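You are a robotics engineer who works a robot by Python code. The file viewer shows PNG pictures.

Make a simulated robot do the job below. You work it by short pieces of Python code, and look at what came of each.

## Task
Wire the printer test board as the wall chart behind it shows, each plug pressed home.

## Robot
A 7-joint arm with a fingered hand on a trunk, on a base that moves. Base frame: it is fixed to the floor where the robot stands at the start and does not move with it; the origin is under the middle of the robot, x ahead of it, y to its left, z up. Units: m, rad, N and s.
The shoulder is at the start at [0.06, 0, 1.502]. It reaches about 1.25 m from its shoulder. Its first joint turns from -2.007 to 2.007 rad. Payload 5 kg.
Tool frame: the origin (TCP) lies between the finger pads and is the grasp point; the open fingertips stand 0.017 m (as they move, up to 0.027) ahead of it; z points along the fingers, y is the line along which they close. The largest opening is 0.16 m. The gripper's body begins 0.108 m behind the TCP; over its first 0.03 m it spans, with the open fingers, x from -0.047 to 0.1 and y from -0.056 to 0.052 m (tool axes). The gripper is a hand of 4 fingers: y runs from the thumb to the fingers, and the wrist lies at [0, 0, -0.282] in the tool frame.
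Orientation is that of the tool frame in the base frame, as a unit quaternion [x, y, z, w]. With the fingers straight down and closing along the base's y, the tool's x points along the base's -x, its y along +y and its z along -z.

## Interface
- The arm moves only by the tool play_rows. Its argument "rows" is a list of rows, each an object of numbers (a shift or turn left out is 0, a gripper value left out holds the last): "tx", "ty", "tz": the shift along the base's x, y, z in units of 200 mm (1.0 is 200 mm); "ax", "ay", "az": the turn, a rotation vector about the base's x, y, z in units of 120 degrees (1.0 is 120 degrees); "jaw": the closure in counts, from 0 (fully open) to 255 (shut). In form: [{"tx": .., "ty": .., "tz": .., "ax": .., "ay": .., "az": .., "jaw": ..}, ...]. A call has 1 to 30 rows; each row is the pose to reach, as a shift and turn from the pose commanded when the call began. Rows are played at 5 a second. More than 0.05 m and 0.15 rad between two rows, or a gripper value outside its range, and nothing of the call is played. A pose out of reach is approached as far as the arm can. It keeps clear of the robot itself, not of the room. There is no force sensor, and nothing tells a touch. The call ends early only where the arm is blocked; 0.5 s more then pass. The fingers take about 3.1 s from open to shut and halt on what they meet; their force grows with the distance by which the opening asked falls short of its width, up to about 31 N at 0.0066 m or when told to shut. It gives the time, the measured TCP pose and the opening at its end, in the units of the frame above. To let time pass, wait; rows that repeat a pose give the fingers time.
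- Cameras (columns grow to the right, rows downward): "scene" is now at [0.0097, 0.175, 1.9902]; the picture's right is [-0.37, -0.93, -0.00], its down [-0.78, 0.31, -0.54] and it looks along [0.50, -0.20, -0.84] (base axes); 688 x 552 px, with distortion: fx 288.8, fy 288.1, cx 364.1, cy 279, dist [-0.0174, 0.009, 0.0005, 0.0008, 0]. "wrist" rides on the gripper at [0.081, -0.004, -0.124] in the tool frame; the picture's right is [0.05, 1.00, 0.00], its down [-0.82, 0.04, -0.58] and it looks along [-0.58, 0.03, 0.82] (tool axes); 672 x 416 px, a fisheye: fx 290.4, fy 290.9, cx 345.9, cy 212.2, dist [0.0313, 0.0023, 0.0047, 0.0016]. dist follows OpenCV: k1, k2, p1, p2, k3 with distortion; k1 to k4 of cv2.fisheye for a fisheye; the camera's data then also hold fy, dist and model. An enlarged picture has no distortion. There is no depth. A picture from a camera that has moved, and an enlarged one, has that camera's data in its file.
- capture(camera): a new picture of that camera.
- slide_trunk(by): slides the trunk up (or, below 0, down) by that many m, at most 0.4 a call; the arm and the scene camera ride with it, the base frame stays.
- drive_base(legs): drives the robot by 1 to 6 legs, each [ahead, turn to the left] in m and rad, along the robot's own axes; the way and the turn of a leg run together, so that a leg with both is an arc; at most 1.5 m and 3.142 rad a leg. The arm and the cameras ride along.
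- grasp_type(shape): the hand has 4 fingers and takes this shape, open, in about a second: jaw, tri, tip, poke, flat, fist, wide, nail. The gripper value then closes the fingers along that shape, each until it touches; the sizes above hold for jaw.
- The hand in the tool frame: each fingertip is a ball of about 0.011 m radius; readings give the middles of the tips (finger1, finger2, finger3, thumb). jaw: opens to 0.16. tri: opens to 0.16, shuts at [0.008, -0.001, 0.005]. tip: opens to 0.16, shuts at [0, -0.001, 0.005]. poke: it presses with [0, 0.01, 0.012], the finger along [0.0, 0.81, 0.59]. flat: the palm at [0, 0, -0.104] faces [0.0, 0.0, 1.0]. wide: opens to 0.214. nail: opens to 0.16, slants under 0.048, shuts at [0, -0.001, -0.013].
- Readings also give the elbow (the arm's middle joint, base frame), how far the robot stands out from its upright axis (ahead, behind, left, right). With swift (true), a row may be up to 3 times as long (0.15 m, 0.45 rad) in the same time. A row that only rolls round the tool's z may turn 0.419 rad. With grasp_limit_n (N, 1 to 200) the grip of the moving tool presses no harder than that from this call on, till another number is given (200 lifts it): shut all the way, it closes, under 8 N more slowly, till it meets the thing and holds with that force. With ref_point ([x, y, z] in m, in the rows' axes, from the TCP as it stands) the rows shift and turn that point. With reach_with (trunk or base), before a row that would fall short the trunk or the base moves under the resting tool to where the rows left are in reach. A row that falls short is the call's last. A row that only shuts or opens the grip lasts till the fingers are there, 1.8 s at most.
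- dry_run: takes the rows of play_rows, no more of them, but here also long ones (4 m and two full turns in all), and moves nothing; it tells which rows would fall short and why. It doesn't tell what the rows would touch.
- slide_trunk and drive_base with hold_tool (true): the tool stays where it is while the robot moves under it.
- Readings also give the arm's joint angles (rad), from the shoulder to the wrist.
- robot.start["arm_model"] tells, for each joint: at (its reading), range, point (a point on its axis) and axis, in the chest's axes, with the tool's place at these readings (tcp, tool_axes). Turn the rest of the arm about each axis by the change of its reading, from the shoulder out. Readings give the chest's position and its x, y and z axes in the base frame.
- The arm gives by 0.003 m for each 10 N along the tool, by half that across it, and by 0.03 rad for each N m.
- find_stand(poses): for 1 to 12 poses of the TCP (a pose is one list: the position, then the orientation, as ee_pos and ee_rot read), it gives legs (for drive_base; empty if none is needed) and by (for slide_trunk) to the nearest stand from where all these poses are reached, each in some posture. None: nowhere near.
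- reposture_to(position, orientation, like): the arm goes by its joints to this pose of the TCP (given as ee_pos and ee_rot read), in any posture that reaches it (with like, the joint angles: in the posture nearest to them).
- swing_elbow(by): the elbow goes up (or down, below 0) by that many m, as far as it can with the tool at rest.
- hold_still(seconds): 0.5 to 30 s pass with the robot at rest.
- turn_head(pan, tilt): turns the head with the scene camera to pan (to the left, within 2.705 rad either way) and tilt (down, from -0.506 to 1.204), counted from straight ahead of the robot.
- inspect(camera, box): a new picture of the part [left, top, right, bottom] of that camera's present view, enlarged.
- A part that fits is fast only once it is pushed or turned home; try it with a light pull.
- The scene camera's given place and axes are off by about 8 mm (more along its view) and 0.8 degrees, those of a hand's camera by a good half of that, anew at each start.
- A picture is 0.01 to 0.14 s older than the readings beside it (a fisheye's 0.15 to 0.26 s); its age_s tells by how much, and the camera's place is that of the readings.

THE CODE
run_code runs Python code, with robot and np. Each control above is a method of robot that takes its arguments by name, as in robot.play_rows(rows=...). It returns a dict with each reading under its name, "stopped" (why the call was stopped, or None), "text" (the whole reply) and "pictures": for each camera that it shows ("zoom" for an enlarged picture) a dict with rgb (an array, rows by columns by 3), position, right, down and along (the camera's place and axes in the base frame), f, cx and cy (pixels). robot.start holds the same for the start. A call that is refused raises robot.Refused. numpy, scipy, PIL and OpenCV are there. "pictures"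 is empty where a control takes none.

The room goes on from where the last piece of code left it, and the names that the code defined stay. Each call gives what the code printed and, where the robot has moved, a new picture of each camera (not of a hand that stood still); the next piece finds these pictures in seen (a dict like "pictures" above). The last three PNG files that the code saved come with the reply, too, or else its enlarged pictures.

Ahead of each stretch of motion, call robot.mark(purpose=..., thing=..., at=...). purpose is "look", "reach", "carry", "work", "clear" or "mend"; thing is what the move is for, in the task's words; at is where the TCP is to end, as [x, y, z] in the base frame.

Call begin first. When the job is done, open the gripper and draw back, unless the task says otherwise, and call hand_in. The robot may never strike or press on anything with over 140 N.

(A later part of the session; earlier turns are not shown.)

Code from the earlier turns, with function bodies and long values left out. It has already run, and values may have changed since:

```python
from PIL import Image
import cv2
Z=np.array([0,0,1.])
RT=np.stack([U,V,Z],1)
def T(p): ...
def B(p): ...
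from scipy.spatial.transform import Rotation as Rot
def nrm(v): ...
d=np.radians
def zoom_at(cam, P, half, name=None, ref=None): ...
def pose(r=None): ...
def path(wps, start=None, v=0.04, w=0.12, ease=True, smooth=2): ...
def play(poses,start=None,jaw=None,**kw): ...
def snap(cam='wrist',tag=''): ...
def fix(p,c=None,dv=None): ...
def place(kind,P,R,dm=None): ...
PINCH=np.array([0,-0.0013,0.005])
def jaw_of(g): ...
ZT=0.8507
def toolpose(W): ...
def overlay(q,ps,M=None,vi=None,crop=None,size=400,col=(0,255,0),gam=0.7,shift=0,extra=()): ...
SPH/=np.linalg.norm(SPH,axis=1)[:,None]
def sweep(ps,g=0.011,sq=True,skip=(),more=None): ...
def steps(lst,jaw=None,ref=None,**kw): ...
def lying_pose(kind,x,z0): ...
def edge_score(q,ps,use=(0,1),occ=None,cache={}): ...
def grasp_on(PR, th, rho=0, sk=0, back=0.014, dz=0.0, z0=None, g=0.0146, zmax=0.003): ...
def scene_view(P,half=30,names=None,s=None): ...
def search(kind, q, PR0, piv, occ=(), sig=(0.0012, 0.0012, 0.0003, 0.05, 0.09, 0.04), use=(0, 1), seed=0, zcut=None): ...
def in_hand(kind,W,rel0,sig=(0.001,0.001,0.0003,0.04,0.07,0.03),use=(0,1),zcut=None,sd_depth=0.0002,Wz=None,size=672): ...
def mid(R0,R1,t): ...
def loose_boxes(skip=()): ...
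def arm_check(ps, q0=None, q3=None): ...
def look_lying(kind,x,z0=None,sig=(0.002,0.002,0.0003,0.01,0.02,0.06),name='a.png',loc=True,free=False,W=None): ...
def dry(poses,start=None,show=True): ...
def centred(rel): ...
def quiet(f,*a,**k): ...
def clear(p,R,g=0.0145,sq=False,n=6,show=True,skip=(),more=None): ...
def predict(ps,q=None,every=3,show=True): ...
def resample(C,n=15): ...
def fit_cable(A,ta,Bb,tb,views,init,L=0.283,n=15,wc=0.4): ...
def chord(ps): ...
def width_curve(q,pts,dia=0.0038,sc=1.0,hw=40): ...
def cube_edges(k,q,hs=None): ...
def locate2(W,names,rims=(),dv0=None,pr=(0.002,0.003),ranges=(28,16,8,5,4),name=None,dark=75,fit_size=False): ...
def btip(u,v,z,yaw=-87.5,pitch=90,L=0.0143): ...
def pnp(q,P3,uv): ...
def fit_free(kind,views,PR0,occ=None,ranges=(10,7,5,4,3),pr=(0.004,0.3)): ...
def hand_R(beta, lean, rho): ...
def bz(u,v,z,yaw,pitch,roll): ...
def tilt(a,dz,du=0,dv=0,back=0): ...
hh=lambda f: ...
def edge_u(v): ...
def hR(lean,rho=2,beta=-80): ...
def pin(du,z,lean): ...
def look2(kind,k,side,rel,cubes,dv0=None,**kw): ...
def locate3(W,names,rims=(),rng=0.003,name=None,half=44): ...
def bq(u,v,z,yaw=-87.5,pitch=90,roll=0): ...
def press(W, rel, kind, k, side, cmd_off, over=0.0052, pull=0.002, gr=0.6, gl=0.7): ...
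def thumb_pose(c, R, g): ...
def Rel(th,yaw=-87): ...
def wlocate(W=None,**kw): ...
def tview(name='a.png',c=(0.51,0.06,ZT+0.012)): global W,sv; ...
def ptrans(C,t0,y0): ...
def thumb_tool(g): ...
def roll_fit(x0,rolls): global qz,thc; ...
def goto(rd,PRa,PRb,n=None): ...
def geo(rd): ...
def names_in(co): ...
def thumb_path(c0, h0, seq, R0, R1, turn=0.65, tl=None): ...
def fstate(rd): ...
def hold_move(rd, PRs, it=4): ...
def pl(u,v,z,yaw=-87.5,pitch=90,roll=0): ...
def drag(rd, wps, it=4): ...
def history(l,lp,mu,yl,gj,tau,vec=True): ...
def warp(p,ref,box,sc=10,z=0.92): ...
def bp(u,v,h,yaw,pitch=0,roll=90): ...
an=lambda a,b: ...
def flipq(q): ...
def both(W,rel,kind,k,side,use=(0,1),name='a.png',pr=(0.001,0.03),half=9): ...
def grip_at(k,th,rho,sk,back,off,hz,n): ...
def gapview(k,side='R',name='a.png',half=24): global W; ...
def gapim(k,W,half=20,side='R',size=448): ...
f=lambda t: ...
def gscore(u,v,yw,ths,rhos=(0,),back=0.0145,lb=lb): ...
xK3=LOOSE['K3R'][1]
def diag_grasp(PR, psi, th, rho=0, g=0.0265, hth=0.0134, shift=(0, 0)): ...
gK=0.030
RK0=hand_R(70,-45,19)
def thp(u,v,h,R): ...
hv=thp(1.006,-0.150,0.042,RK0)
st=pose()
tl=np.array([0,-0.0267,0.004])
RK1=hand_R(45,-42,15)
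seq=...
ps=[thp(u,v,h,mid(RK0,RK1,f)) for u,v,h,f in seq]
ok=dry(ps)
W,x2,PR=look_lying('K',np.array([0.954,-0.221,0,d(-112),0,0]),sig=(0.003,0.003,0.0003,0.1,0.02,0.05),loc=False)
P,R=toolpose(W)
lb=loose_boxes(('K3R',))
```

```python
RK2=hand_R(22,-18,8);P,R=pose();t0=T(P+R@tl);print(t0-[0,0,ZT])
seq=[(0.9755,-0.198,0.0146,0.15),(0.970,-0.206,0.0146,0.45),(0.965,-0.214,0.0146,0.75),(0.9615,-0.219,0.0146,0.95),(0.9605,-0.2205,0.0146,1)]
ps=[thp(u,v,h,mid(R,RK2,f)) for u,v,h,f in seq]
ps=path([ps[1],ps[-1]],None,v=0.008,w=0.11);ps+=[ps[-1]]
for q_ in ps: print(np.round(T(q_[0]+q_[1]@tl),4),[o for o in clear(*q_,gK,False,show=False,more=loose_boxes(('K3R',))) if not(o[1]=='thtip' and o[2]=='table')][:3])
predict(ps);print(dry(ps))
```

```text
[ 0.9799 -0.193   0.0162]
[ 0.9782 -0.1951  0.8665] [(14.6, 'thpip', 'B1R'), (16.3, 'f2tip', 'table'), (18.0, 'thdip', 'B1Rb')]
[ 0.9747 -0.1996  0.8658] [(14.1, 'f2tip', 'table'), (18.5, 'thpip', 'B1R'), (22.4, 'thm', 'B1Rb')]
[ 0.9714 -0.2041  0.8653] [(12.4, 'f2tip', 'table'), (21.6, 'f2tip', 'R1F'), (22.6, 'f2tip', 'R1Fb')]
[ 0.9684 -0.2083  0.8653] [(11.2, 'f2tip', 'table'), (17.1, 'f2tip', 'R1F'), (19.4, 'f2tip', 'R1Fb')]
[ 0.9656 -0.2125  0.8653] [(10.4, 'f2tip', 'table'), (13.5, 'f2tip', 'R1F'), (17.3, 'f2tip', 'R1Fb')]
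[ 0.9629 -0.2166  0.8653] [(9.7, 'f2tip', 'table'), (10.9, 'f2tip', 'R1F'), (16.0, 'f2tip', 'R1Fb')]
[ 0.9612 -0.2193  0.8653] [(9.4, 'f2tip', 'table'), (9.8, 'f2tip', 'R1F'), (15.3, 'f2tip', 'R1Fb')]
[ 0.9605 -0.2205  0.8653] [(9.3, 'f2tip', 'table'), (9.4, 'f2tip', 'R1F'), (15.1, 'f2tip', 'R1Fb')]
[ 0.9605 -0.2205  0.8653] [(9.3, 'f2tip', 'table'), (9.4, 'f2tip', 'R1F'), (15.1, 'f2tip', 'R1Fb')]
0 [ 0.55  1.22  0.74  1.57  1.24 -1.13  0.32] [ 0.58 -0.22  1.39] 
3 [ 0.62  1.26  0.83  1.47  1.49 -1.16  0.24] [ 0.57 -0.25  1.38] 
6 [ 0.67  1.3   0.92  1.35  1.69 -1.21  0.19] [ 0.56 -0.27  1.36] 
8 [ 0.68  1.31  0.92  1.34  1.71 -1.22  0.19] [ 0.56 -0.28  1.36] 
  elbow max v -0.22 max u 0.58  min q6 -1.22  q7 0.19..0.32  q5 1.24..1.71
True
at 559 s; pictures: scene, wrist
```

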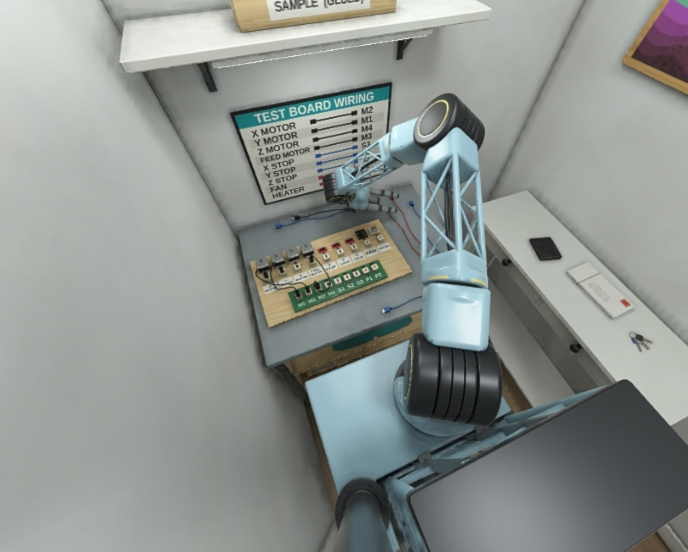

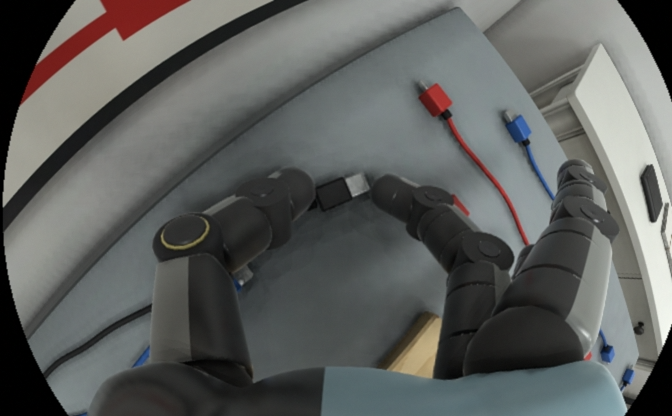

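```python
P,R=pose();st=(P-Z*0.0019,R)
dv_=B([-0.010,-0.028,0])
drag_=[(st[0]+dv_*f+Z*0.0003,R) for f in(0.12,0.36,0.62,0.86,1.0)]
PRe=lying_pose('K',np.array([0.9535,-0.246,0,d(-78),0,0]),ZT);gE=quiet(grasp_on,PRe,d(72),d(1),0,back=0.010)
hv=(gE[0]+Z*0.024,gE[1])
up_=path([(drag_[-1][0]+Z*0.010+B([0.001,0,0]),mid(R,gE[1],0.08)),((drag_[-1][0]+hv[0])/2+Z*0.013,mid(R,gE[1],0.5)),hv],drag_[-1],v=0.02)
ps=drag_+up_+[up_[-1]]
for q_ in ps[::2]: print(np.round(T(q_[0]+q_[1]@tl),4),[o for o in clear(*q_,gK,False,show=False,more=lb) if not(o[1]=='thtip' and o[2]=='table')][:2])
predict(ps);ok=dry(ps,st)
if ok:
    robot.mark(purpose='work',thing='Z MOTOR lead plug: drag it clear of the corner',at=list(drag_[-1][0]))
    play(ps[:5],st,jaw_of(gK))
    robot.mark(purpose='reach',thing='Z MOTOR lead plug',at=list(gE[0]))
    r=play(ps[5:],ps[4],jaw_of(gK))
    W=snap();p=zoom_at('wrist',B([0.953,-0.24,ZT]),100,'b.png',W)
    W,x2,PR=look_lying('K',np.array([0.951,-0.246,0,d(-108),0,0]),sig=(0.004,0.004,0.0003,0.15,0.02,0.05),loc=False)
```

```text
[ 0.9787 -0.1964  0.8653] [(11.5, 'thpip', 'B1R'), (15.7, 'f2tip', 'table')]
[ 0.9737 -0.2104  0.8653] [(14.8, 'thpip', 'B1R'), (15.7, 'f2tip', 'table')]
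[ 0.9699 -0.221   0.8653] [(12.7, 'f2tip', 'R1Fb'), (15.3, 'f2dip', 'R1F')]
[ 0.9725 -0.2226  0.882 ] [(23.3, 'f2tip', 'R1F'), (23.3, 'f2tip', 'R1Fb')]
[ 0.9739 -0.2246  0.8899] [(22.5, 'thpip', 'backwall'), (24.8, 'f2tip', 'R1F')]
[ 0.9754 -0.2273  0.8908] [(15.0, 'thpip', 'backwall'), (23.2, 'f2tip', 'R1F')]
[ 0.9764 -0.23    0.8886] [(10.4, 'thpip', 'backwall'), (21.4, 'f2tip', 'R1F')]
[ 0.9765 -0.2305  0.8877] [(9.8, 'thpip', 'backwall'), (20.9, 'f2tip', 'R1F')]
0 [ 0.55  1.22  0.72  1.59  1.2  -1.13  0.33] [ 0.58 -0.22  1.39] 
3 [ 0.58  1.21  0.71  1.61  1.18 -1.11  0.33] [ 0.57 -0.24  1.4 ] 
6 [ 0.61  1.2   0.77  1.57  1.31 -1.11  0.31] [ 0.56 -0.25  1.4 ] 
9 [ 0.66  1.24  0.86  1.46  1.53 -1.14  0.32] [ 0.55 -0.27  1.39] 
12 [ 0.7   1.28  0.94  1.36  1.7  -1.17  0.36] [ 0.55 -0.28  1.37] 
14 [ 0.7   1.29  0.95  1.35  1.71 -1.17  0.36] [ 0.55 -0.29  1.37] 
  elbow max v -0.22 max u 0.58  min q6 -1.17  q7 0.31..0.36  q5 1.18..1.71
t 560.4 stop None uvz [ 0.9484 -0.2365  0.8756] gap 0.0301 q [0.579, 1.204, 0.705, 1.616, 1.18, -1.1, 0.33] elbow [ 0.57 -0.24  1.4 ] chest z 1.2516
 err mm [-1.7  0.4  0.7] rot [0.0004 0.0006 0.0008]
t 562.5 stop None uvz [ 0.9496 -0.2331  0.8939] gap 0.0299 q [0.698, 1.281, 0.939, 1.347, 1.723, -1.171, 0.363] elbow [ 0.54 -0.29  1.37] chest z 1.2515
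 err mm [-0.6  1.8  1.9] rot [-0.0002  0.0041  0.0006]
search 0.82 (next 0.81) [  1.1   1.7  -0.2  -0.7  30.1 -48.7]
search 0.88 (next -) [-0.1  0.   0.  -2.5 21.5 -2.4]
plug front [ 0.9488 -0.2463  0.8577] yaw,pitch,roll [-110.9    3.    -0.2] lift mm -0.1
at 563 s; pictures: scene, wrist, b.png, a.png
```

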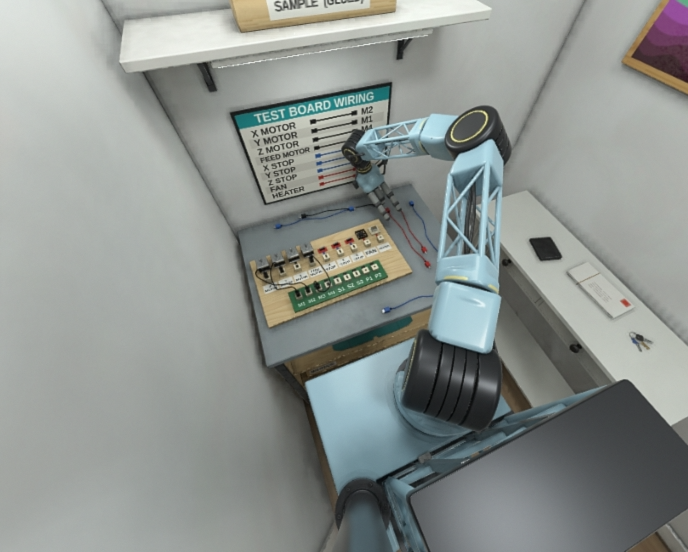

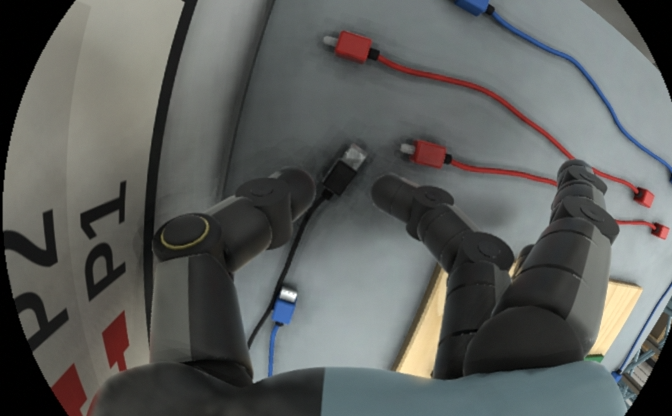

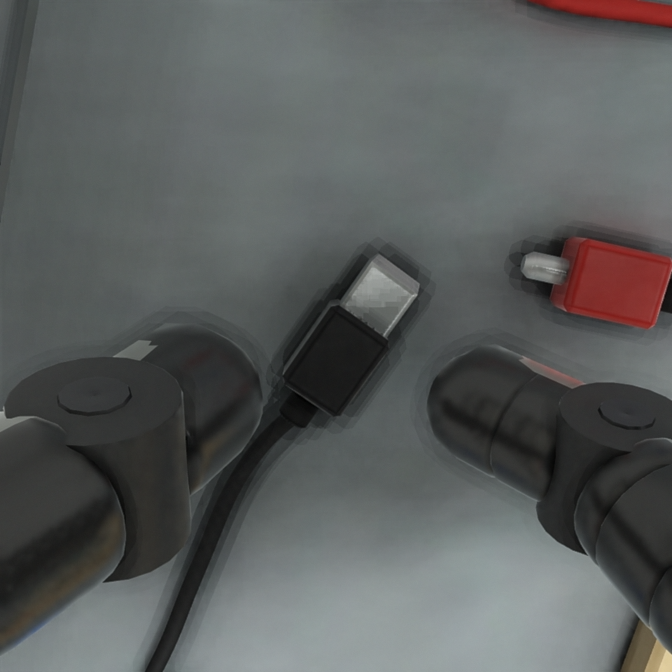

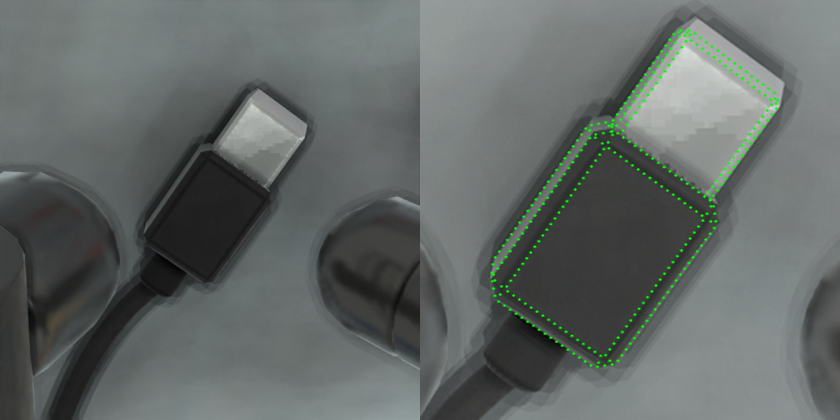

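```python
xk=x2.copy();xk[4]=0;xk[5]=0;PRk=lying_pose('K',xk,ZT);c_=T(PRk[0]-PRk[1][:,0]*0.0105)[:2]
def gsk(yw,th,rho=0.5):
    f_=c_+0.010*np.array([np.cos(d(yw)),np.sin(d(yw))]);return quiet(grasp_on,lying_pose('K',np.array([f_[0],f_[1],0,d(yw),0,0]),ZT),d(th),d(rho),0,back=0.010)
for yw in(-80,-85,-90,-95,-105):
    for th in(65,75,85,95):
        g_=gsk(yw,th);c=[o for o in clear(*g_,0.025,False,show=False,more=lb) if not(o[1] in('thtip','f2tip') and o[2]=='table')]
        c2=[o for o in clear(*g_,0.012,True,show=False,more=lb) if not(o[1] in('thtip','f2tip') and o[2]=='table')]
        print(yw,th,c[:2],c2[:1])
p=zoom_at('wrist',B([0.966,-0.135,ZT+0.005]),40,'a.png',W)
```

```text
-80 65 [(0.4, 'f3tip', 'board'), (7.7, 'f3tip', 'table')] [(-10.5, 'f3dip', 'board')]
-80 75 [(4.2, 'f3tip', 'board'), (9.5, 'thpip', 'backwall')] [(-4.9, 'f3tip', 'table')]
-80 85 [(7.9, 'thpip', 'backwall'), (9.7, 'f3tip', 'board')] [(0.2, 'f3tip', 'table')]
-80 95 [(6.3, 'thpip', 'backwall'), (8.7, 'f2dip', 'R1F')] [(0.2, 'f1tip', 'table')]
-85 65 [(-8.2, 'f3tip', 'board'), (7.7, 'f3tip', 'table')] [(-10.6, 'f3dip', 'board')]
-85 75 [(-2.1, 'f3tip', 'board'), (8.0, 'thpip', 'backwall')] [(-8.9, 'f3d', 'board')]
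-85 85 [(4.0, 'f3tip', 'board'), (7.1, 'thpip', 'backwall')] [(-6.9, 'f3tip', 'board')]
-85 95 [(6.3, 'thpip', 'backwall'), (10.0, 'f3tip', 'board')] [(-6.8, 'f3tip', 'board')]
-90 65 [(-8.2, 'f3tip', 'board'), (6.5, 'f3d', 'heat')] [(-13.8, 'f3d', 'board')]
-90 75 [(-2.1, 'f3tip', 'board'), (6.9, 'thpip', 'backwall')] [(-14.4, 'f3tip', 'board')]
-90 85 [(3.6, 'f3tip', 'board'), (6.9, 'thpip', 'backwall')] [(-15.2, 'f3tip', 'board')]
-90 95 [(6.9, 'thpip', 'backwall'), (8.8, 'f3tip', 'board')] [(-10.5, 'f3tip', 'board')]
-95 65 [(-8.2, 'f3tip', 'board'), (-2.9, 'f3tip', 'heat')] [(-14.1, 'f3tip', 'board')]
-95 75 [(-2.1, 'f3tip', 'board'), (-0.7, 'f3tip', 'heat')] [(-13.8, 'f3tip', 'board')]
-95 85 [(3.6, 'f3tip', 'board'), (4.5, 'f3tip', 'heat')] [(-13.7, 'f3tip', 'board')]
-95 95 [(7.1, 'thpip', 'backwall'), (8.8, 'f3tip', 'board')] [(-10.5, 'f3tip', 'board')]
-105 65 [(-12.2, 'wj', 'backwall'), (-8.2, 'f3tip', 'board')] [(-12.2, 'wj', 'backwall')]
-105 75 [(-2.1, 'f3tip', 'board'), (-0.1, 'wj', 'backwall')] [(-5.3, 'f3tip', 'board')]
-105 85 [(3.6, 'f3tip', 'board'), (4.4, 'f3tip', 'heat')] [(-5.0, 'f3tip', 'board')]
-105 95 [(7.7, 'f3tip', 'heat'), (8.8, 'f3tip', 'board')] [(-5.0, 'f3tip', 'board')]
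at 563 s; pictures: a.png
```

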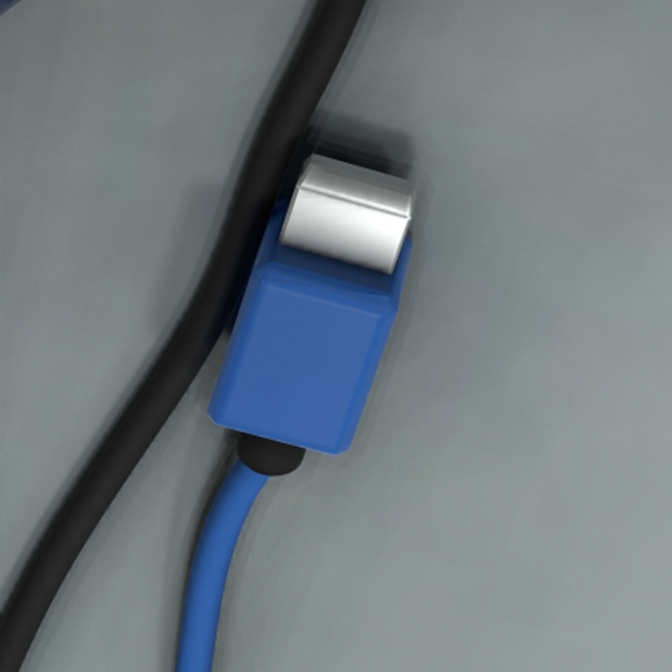

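```python
gp,gR=gsk(-81,86,0.5)
f_=c_+0.0105*np.array([np.cos(d(-85)),np.sin(d(-85))]);PRa=lying_pose('K',np.array([f_[0],f_[1],0,d(-85),0,0]),ZT);rel=(gR.T@(PRa[0]-gp),gR.T@PRa[1])
st=toolpose(W);dz=st[0][2]-gp[2];fw=B([-0.3,-0.95,0])
rows=[((st[0]+gp)/2+Z*0.004,mid(st[1],gR,0.45)),(gp+Z*0.008,mid(st[1],gR,0.9)),(gp+Z*0.0015,gR),(gp,gR),(gp+fw*0.0006,gR),(gp+fw*0.0012,gR),(gp+fw*0.0018,gR),(gp+fw*0.002+Z*0.003,gR),(gp+fw*0.002+Z*0.016,gR),(gp+B([-0.004,0.003,0.034]),gR),(gp+B([-0.006,0.007,0.042]),gR)]
jw=[jaw_of(0.028)]*3+[jaw_of(0.025)]+[255]*(len(rows)-4)
for q_ in rows[:4]: print([o for o in clear(*q_,0.028,False,show=False,more=lb) if not(o[1] in('thtip','f2tip') and o[2]=='table')][:2])
if dry(rows,st):
    robot.mark(purpose='reach',thing='Z MOTOR lead plug',at=list(gp))
    r=play(rows,st,jw,grasp_limit_n=18);print(r['fingertips'])
    W=snap();rel2,im=in_hand('K',W,centred(rel),sig=(0.0015,0.0015,0.0005,0.08,0.12,0.12));Image.fromarray(im).save('a.png')
```

```text
[(8.7, 'thpip', 'backwall'), (17.9, 'f2tip', 'R1F')]
[(6.7, 'thpip', 'backwall'), (14.9, 'f2tip', 'R1F')]
[(6.5, 'thpip', 'backwall'), (10.0, 'f3tip', 'board')]
[(6.5, 'thpip', 'backwall'), (8.8, 'f3tip', 'board')]
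t 565.8 stop None uvz [ 0.9464 -0.2278  0.9078] gap 0.0121 q [0.784, 1.326, 1.056, 1.276, 1.909, -1.192, 0.215] elbow [ 0.52 -0.32  1.35] chest z 1.2515
 err mm [ 0.8  1.4 -2.2] rot [ 0.0008 -0.0027  0.0021]
[[0.0301, 0.0969, 0.0034], [0.0006, 0.0111, 0.0049], [-0.0303, 0.0978, 0.0037], [0.0001, -0.0172, 0.0031]]
search 0.55 (next 0.53) [ 2.7  1.7  0.2 67.  19.2 10.4]
d [-0.08 -0.02  0.15 -7.77 -1.5   1.24] depth 0.17 rms 0.49 n 213
 theta 85.0 rho 4.0 skew -3.3  pinch in plug mm [-12.7   0.9   6.4] tip in tool [23.24  0.55 13.52]
at 566 s; pictures: scene, wrist, a.png
```

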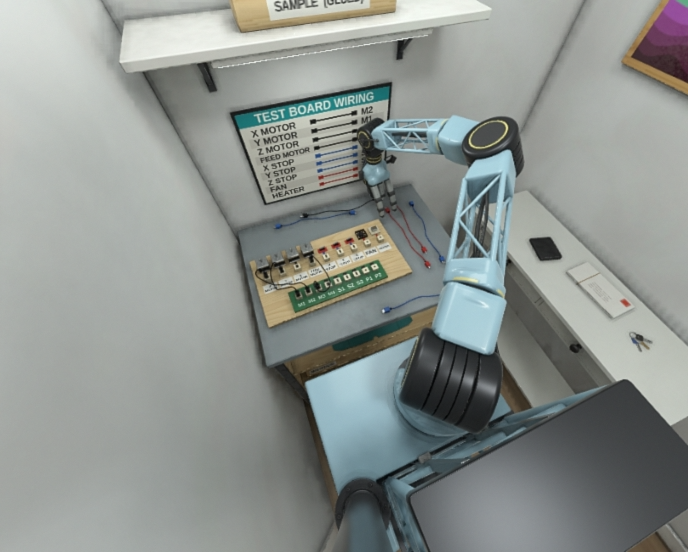

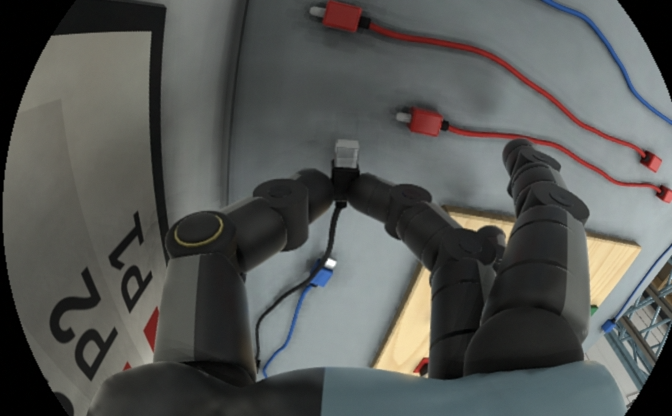

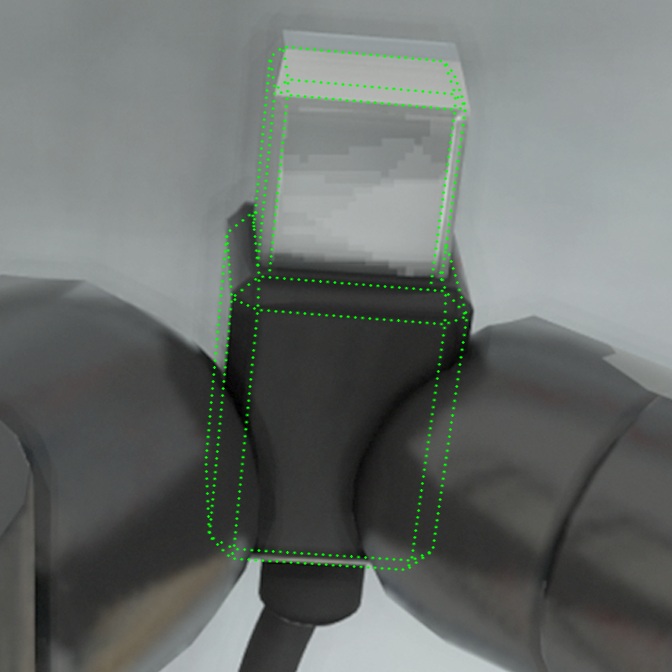

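```python
W=snap();P,R=toolpose(W);ft=np.array(W['rd']['fingertips']);occ=[P+R@ft[3]+SPH*0.014,P+R@ft[1]+SPH*0.012]
wq=fix(zoom_at('wrist',P+R@rel2[0],40,None,W));los=nrm(P+R@rel2[0]-wq['position'])
for s0 in(0,0.002,0.004):
    PRf=fit_free('K',[wq],(P+R@rel2[0]+los*s0,R@rel2[1]),occ=occ,ranges=(8,6,4,3,3),pr=(0.01,0.3));rz=(R.T@(PRf[0]-P),R.T@PRf[1]);print(np.round((ft[[3,1]]-rz[0])@rz[1]*1000,1))
s_=quiet(scene_view,P,7)
Image.fromarray(np.hstack([(255*(wq['rgb']/255.)**0.65).astype(np.uint8),overlay(wq,place('K',*PRf),size=672)])).save('a.png');Image.fromarray(s_['rgb']).save('b.png')
```

```text
front [ 0.9462 -0.2401  0.894 ] axis [ 0.14 -0.99  0.01] y [0.99 0.14 0.1 ] z [-0.1 -0.   1. ] sd [0.01 0.05 0.12] rms 0.50 low 0.8862
[[-11.3  18.3  10.2]
 [-10.1 -10.   11.4]]
front [ 0.9461 -0.24    0.894 ] axis [ 0.14 -0.99  0.01] y [0.99 0.14 0.1 ] z [-0.1 -0.   1. ] sd [0.01 0.05 0.12] rms 0.50 low 0.8862
[[-11.3  18.3  10.3]
 [-10.1 -10.   11.5]]
front [ 0.9461 -0.24    0.894 ] axis [ 0.14 -0.99  0.01] y [0.99 0.14 0.1 ] z [-0.1 -0.   1. ] sd [0.01 0.05 0.12] rms 0.49 low 0.8862
[[-11.3  18.3  10.3]
 [-10.1 -10.   11.5]]
at 575 s; pictures: a.png, b.png
```

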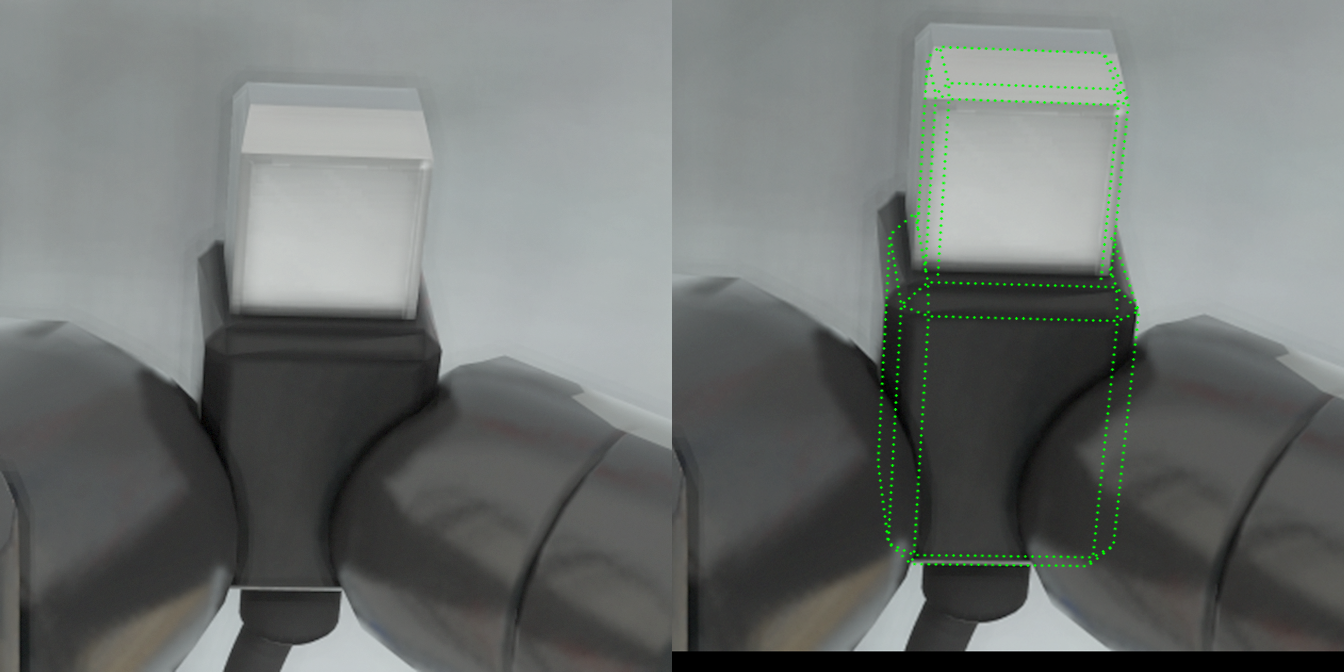

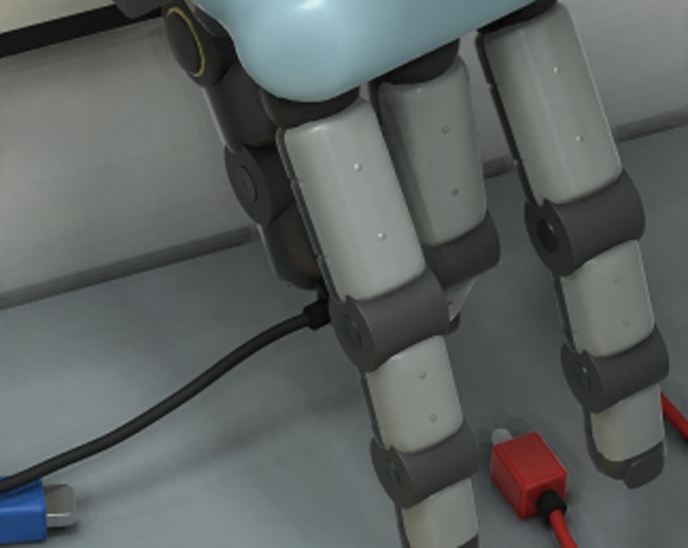

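```python
P,R=pose();tg=(B([0.9515,-0.2425,T(P)[2]-0.033]),R)
ps=[(P+(tg[0]-P)*np.array([a,a,b]),R) for a,b in((0.35,0.15),(0.8,0.5),(1,0.85),(1,1),(1,1))]
sweep(ps,0.011,True,more=lb)
robot.mark(purpose='mend',thing='Z MOTOR lead plug: grip it lower',at=list(tg[0]))
r=play(ps,None,255);print(r['fingertips'])
W=snap();P,R=toolpose(W);ft=np.array(W['rd']['fingertips']);occ=[P+R@ft[3]+SPH*0.014,P+R@ft[1]+SPH*0.012]
wq=fix(zoom_at('wrist',P+R@rz[0],40,None,W));wr=fix(zoom_at('wrist',B([0.90,-0.267,ZT+0.007]),30,None,W));wr2=fix(zoom_at('wrist',B([0.967,-0.32,ZT+0.007]),30,None,W))
Image.fromarray(np.hstack([cv2.resize(a['rgb'],(500,500)) for a in(wq,wr,wr2)])).save('a.png')
```

```text
min clearance [((6.5, 'f3tip', 'board'), 3), ((6.5, 'f3tip', 'board'), 4), ((7.7, 'f3tip', 'board'), 2)]
t 575.9 stop None uvz [ 0.9499 -0.2442  0.8736] gap 0.0121 q [0.777, 1.375, 1.033, 1.225, 1.894, -1.169, 0.183] elbow [ 0.53 -0.32  1.33] chest z 1.2515
 err mm [-1.6 -1.7 -1.2] rot [0. 0. 0.]
[[0.0298, 0.095, 0.0042], [0.0006, 0.0111, 0.0049], [-0.0303, 0.0939, 0.0049], [0.0001, -0.0172, 0.0031]]
at 576 s; pictures: scene, wrist, a.png
```

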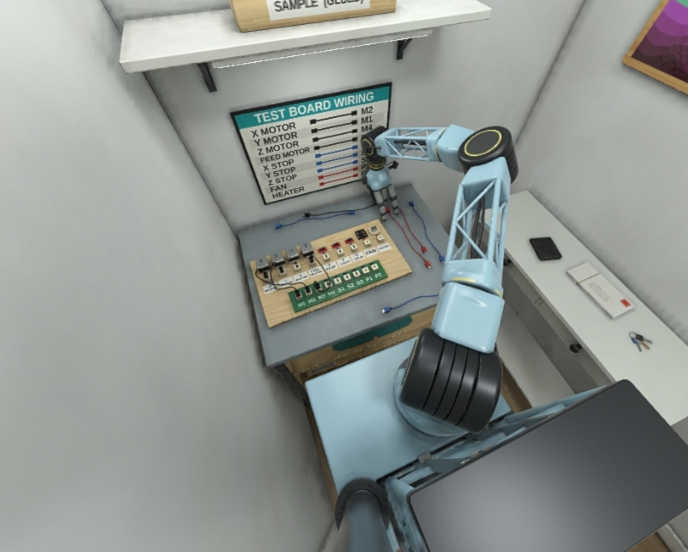

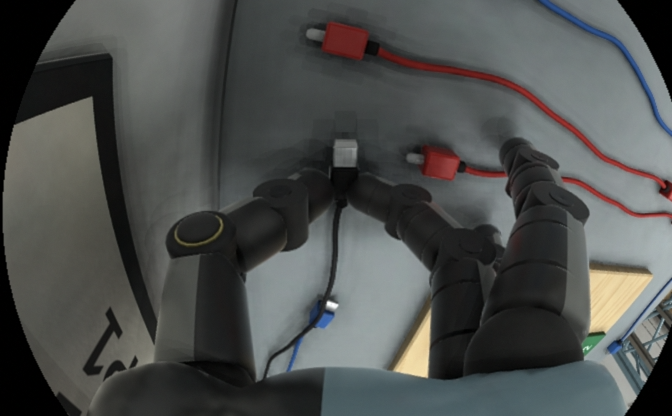

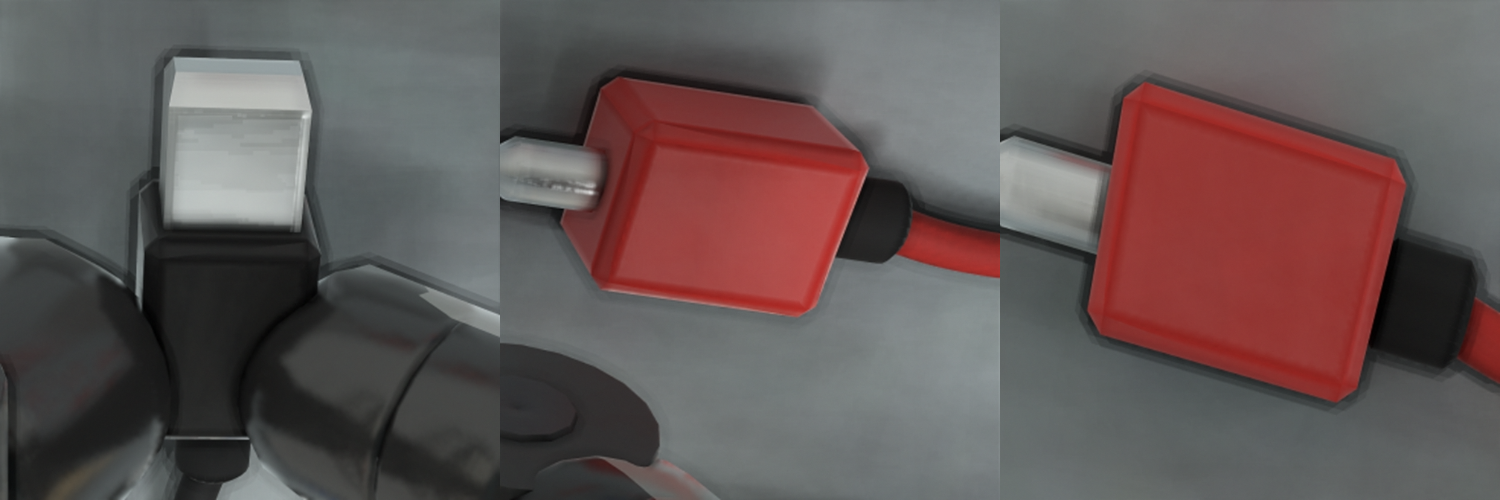

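```python
r=steps([(0,0,-0.001),(0,0,-0.0022),(0,0,-0.0045),(0,0,-0.006),(0,0,-0.006)],jaw=jaw_of(0.0172));print(r['fingertips'])
W=snap();P,R=toolpose(W);ft=np.array(W['rd']['fingertips']);occ=[P+R@ft[3]+SPH*0.014,P+R@ft[1]+SPH*0.012]
wq=fix(zoom_at('wrist',P+R@rz[0],44,None,W))
PRs=search('K',wq,lying_pose('K',np.array([*T(P+R@rz[0])[:2],0,d(-90),0,0]),ZT),P+R@PINCH,occ,(0.002,0.002,0.0005,0.15,0.03,0.05))
los=nrm(PRs[0]-wq['position'])
for s0 in(0,0.003):
    PRf=fit_free('K',[wq],(PRs[0]+los*s0,PRs[1]),occ=occ,ranges=(8,6,4,3,3),pr=(0.01,0.3));rz2=(R.T@(PRf[0]-P),R.T@PRf[1]);print(np.round((ft[[3,1]]-rz2[0])@rz2[1]*1000,1))
Image.fromarray(np.hstack([(255*(wq['rgb']/255.)**0.65).astype(np.uint8),overlay(wq,place('K',*PRf),size=672)])).save('a.png')
```

```text
t 581.5 stop None uvz [ 0.9469 -0.243   0.87  ] gap 0.0161 q [0.778, 1.377, 1.028, 1.236, 1.888, -1.161, 0.19] elbow [ 0.53 -0.32  1.33] chest z 1.2515
[[0.0298, 0.095, 0.0042], [0.0007, 0.0156, 0.005], [-0.0303, 0.0939, 0.0049], [-0.0004, -0.0187, 0.0028]]
search 0.48 (next 0.48) [  2.4   0.1   0.4   5.6  39.6 125.1]
front [ 0.9508 -0.258   0.8604] axis [ 0.13 -0.99  0.02] y [0.99 0.13 0.02] z [-0.02  0.02  1.  ] sd [0.01 0.04 0.11] rms 0.55 low 0.8528
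[[-15.   17.8   7.3]
 [-12.8 -16.4   5.8]]
front [ 0.9508 -0.2576  0.859 ] axis [ 0.13 -0.99  0.04] y [0.99 0.13 0.02] z [-0.02  0.04  1.  ] sd [0.01 0.06 0.16] rms 0.62 low 0.8511
[[-14.4  17.8   8.8]
 [-12.2 -16.4   7.4]]
at 582 s; pictures: scene, wrist, a.png
```

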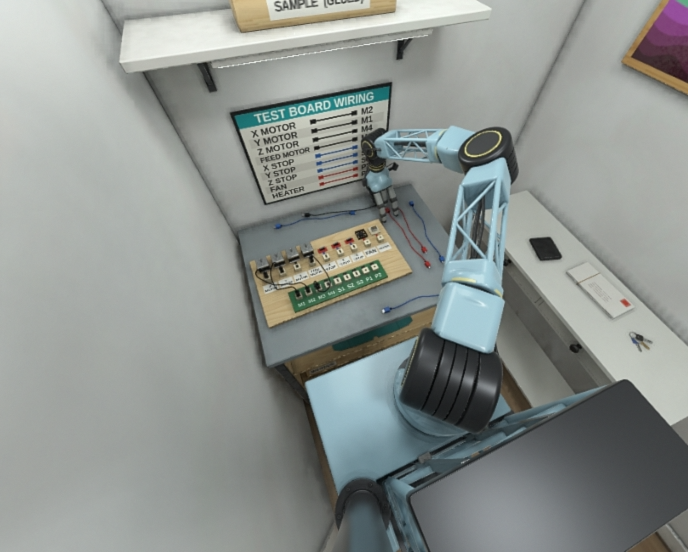

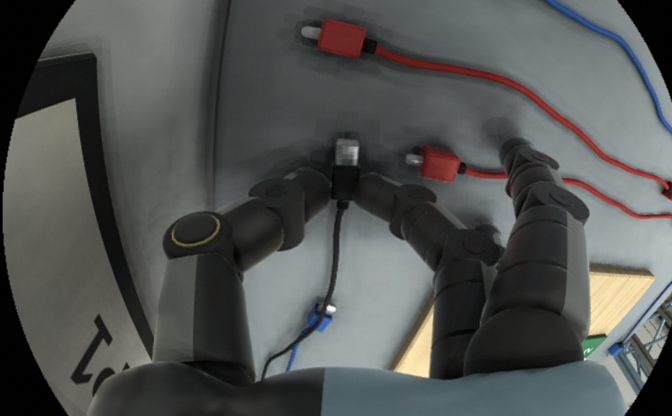

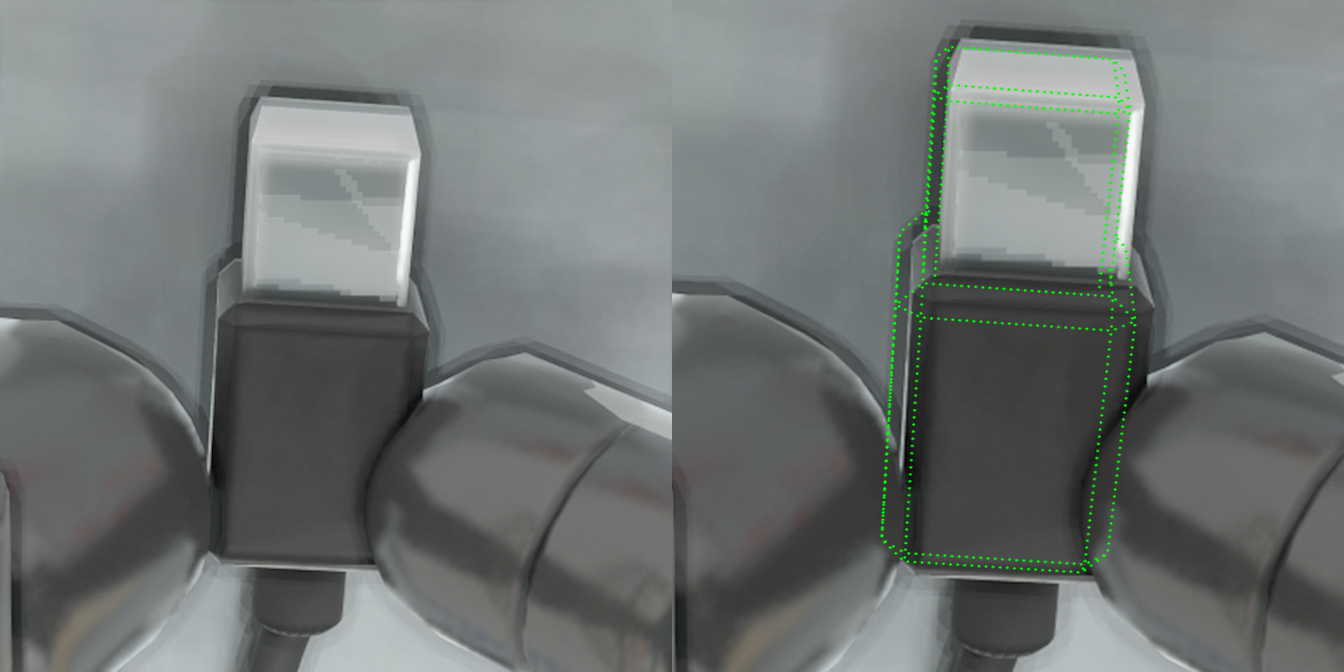

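```python
r=steps([(-0.002,0,0.0015),(-0.0035,-0.0005,0.001),(-0.0035,-0.0005,0.0),(-0.0035,-0.0005,0.0)],jaw=jaw_of(0.023));print(r['fingertips'])
def tipsview(PR0,kind='K',name='a.png',sig=(0.002,0.002,0.0005,0.12,0.03,0.04)):
    global W
    W=snap();P,R=toolpose(W);ft=np.array(W['rd']['fingertips']);occ=[P+R@ft[3]+SPH*0.014,P+R@ft[1]+SPH*0.012]
    wq=fix(zoom_at('wrist',PR0[0]-PR0[1][:,0]*0.005,44,None,W));PRs=search(kind,wq,PR0,P+R@PINCH,occ,sig);los=nrm(PRs[0]-wq['position']);out=[]
    for s0 in(-0.002,0,0.002):
        PRf=quiet(fit_free,kind,[wq],(PRs[0]+los*s0,PRs[1]),occ=occ,ranges=(5,4,3,3),pr=(0.01,0.3));out.append((edge_score(wq,place(kind,*PRf),(0,1),occ),PRf))
    out.sort(key=lambda a:-a[0])
    for sc,PRf in out:
        rz2=(R.T@(PRf[0]-P),R.T@PRf[1]);print(round(sc),'front',np.round(T(PRf[0]),4),'ypr',np.round(np.degrees(Rot.from_matrix(RT.T@PRf[1]).as_euler('ZYX')),1),'thumb,f2 in plug',np.round((ft[[3,1]]-rz2[0])@rz2[1]*1000,1).tolist())
    PRf=out[0][1];Image.fromarray(np.hstack([(255*(wq['rgb']/255.)**0.65).astype(np.uint8),overlay(wq,place(kind,*PRf),size=672)])).save(name);return PRf
PRf=tipsview(lying_pose('K',np.array([0.951,-0.258,0,d(-88),0,0]),ZT))
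```

```text
t 582.8 stop None uvz [ 0.9466 -0.2444  0.8687] gap 0.0237 q [0.784, 1.374, 1.028, 1.243, 1.888, -1.161, 0.19] elbow [ 0.53 -0.32  1.33] chest z 1.2515
[[0.0306, 0.1238, -0.0144], [-0.0002, 0.0216, 0.0063], [-0.0302, 0.1251, -0.0155], [0.0001, -0.024, 0.0039]]
search 0.59 (next -) [ 0.   3.  -0.8 -5.9 10.5 25. ]
1399 front [ 0.9485 -0.259   0.8607] ypr [-86.7   2.2  -1.3] thumb,f2 in plug [[-16.6, 21.3, 4.7], [-11.9, -24.0, 1.8]]
1388 front [ 0.9484 -0.2586  0.8593] ypr [-86.6   0.4  -0.7] thumb,f2 in plug [[-16.1, 21.5, 6.5], [-11.5, -23.9, 3.8]]
1387 front [ 0.9484 -0.2586  0.8593] ypr [-86.6   0.4  -0.7] thumb,f2 in plug [[-16.1, 21.5, 6.4], [-11.5, -23.9, 3.8]]
at 583 s; pictures: scene, wrist, a.png
```

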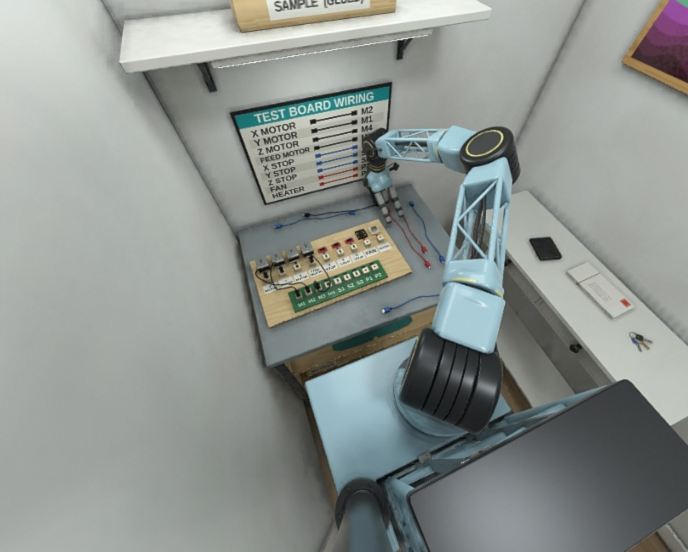

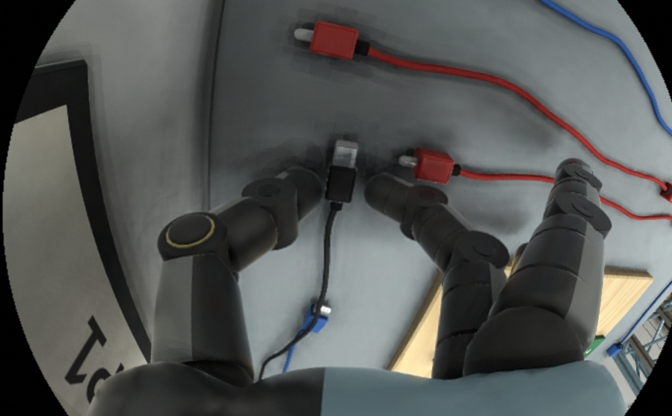

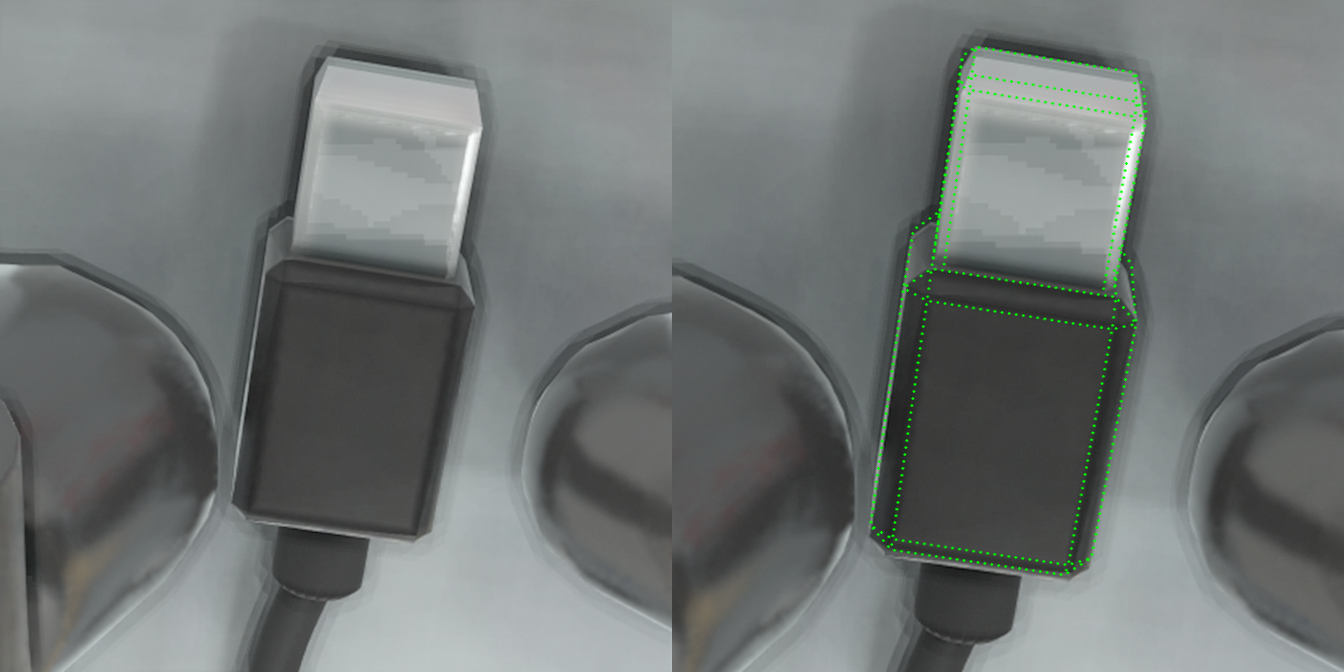

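```python
P,R=pose();a_=T(R[:,0]);sh=np.array([a_[0]*0.002+0.0008,a_[1]*0.002,-0.0007])
L=[(*(sh*0.8),jaw_of(0.021)),(*sh,255),(*(sh+[0,-0.0005,0]),255),(*(sh+[0,-0.001,0]),255),(*(sh+[0,-0.0015,0]),255),(*(sh+[0,-0.0015,0.006]),255),(*(sh+[-0.001,0.001,0.022]),255),(*(sh+[-0.004,0.007,0.038]),255),(*(sh+[-0.006,0.011,0.045]),255)]
robot.mark(purpose='reach',thing='Z MOTOR lead plug',at=list(P+B(sh)))
r=steps(L,grasp_limit_n=18);print(r['fingertips'])
P,R=pose();rel=(rz[0]*0+rel2[0]+np.array([0,0,-0.001]),rel2[1]);PRf=tipsview((P+R@centred(rel)[0],R@rel[1]),sig=(0.001,0.001,0.001,0.08,0.08,0.08))
```

```text
t 585.8 stop None uvz [ 0.9416 -0.2358  0.9133] gap 0.0108 q [0.799, 1.314, 1.054, 1.29, 1.916, -1.19, 0.208] elbow [ 0.52 -0.33  1.36] chest z 1.2514
[[0.0299, 0.0949, 0.004], [-0.0001, 0.0155, 0.0056], [-0.0299, 0.0947, 0.0039], [0.0004, -0.0173, 0.0026]]
search 0.54 (next 0.53) [ -0.9   2.3  -0.7  -0.9  79.1 -17.4]
800 front [ 0.9429 -0.247   0.9018] ypr [-84.7   5.    3.3] thumb,f2 in plug [[-12.7, 16.6, 7.5], [-10.5, -16.3, 6.7]]
795 front [ 0.943  -0.2471  0.9022] ypr [-84.9   5.7   3.2] thumb,f2 in plug [[-12.9, 16.5, 7.0], [-10.6, -16.3, 6.2]]
759 front [ 0.943  -0.248   0.9045] ypr [-84.6   6.2   3.2] thumb,f2 in plug [[-13.6, 16.5, 4.6], [-11.4, -16.4, 3.8]]
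at 586 s; pictures: scene, wrist, a.png
```

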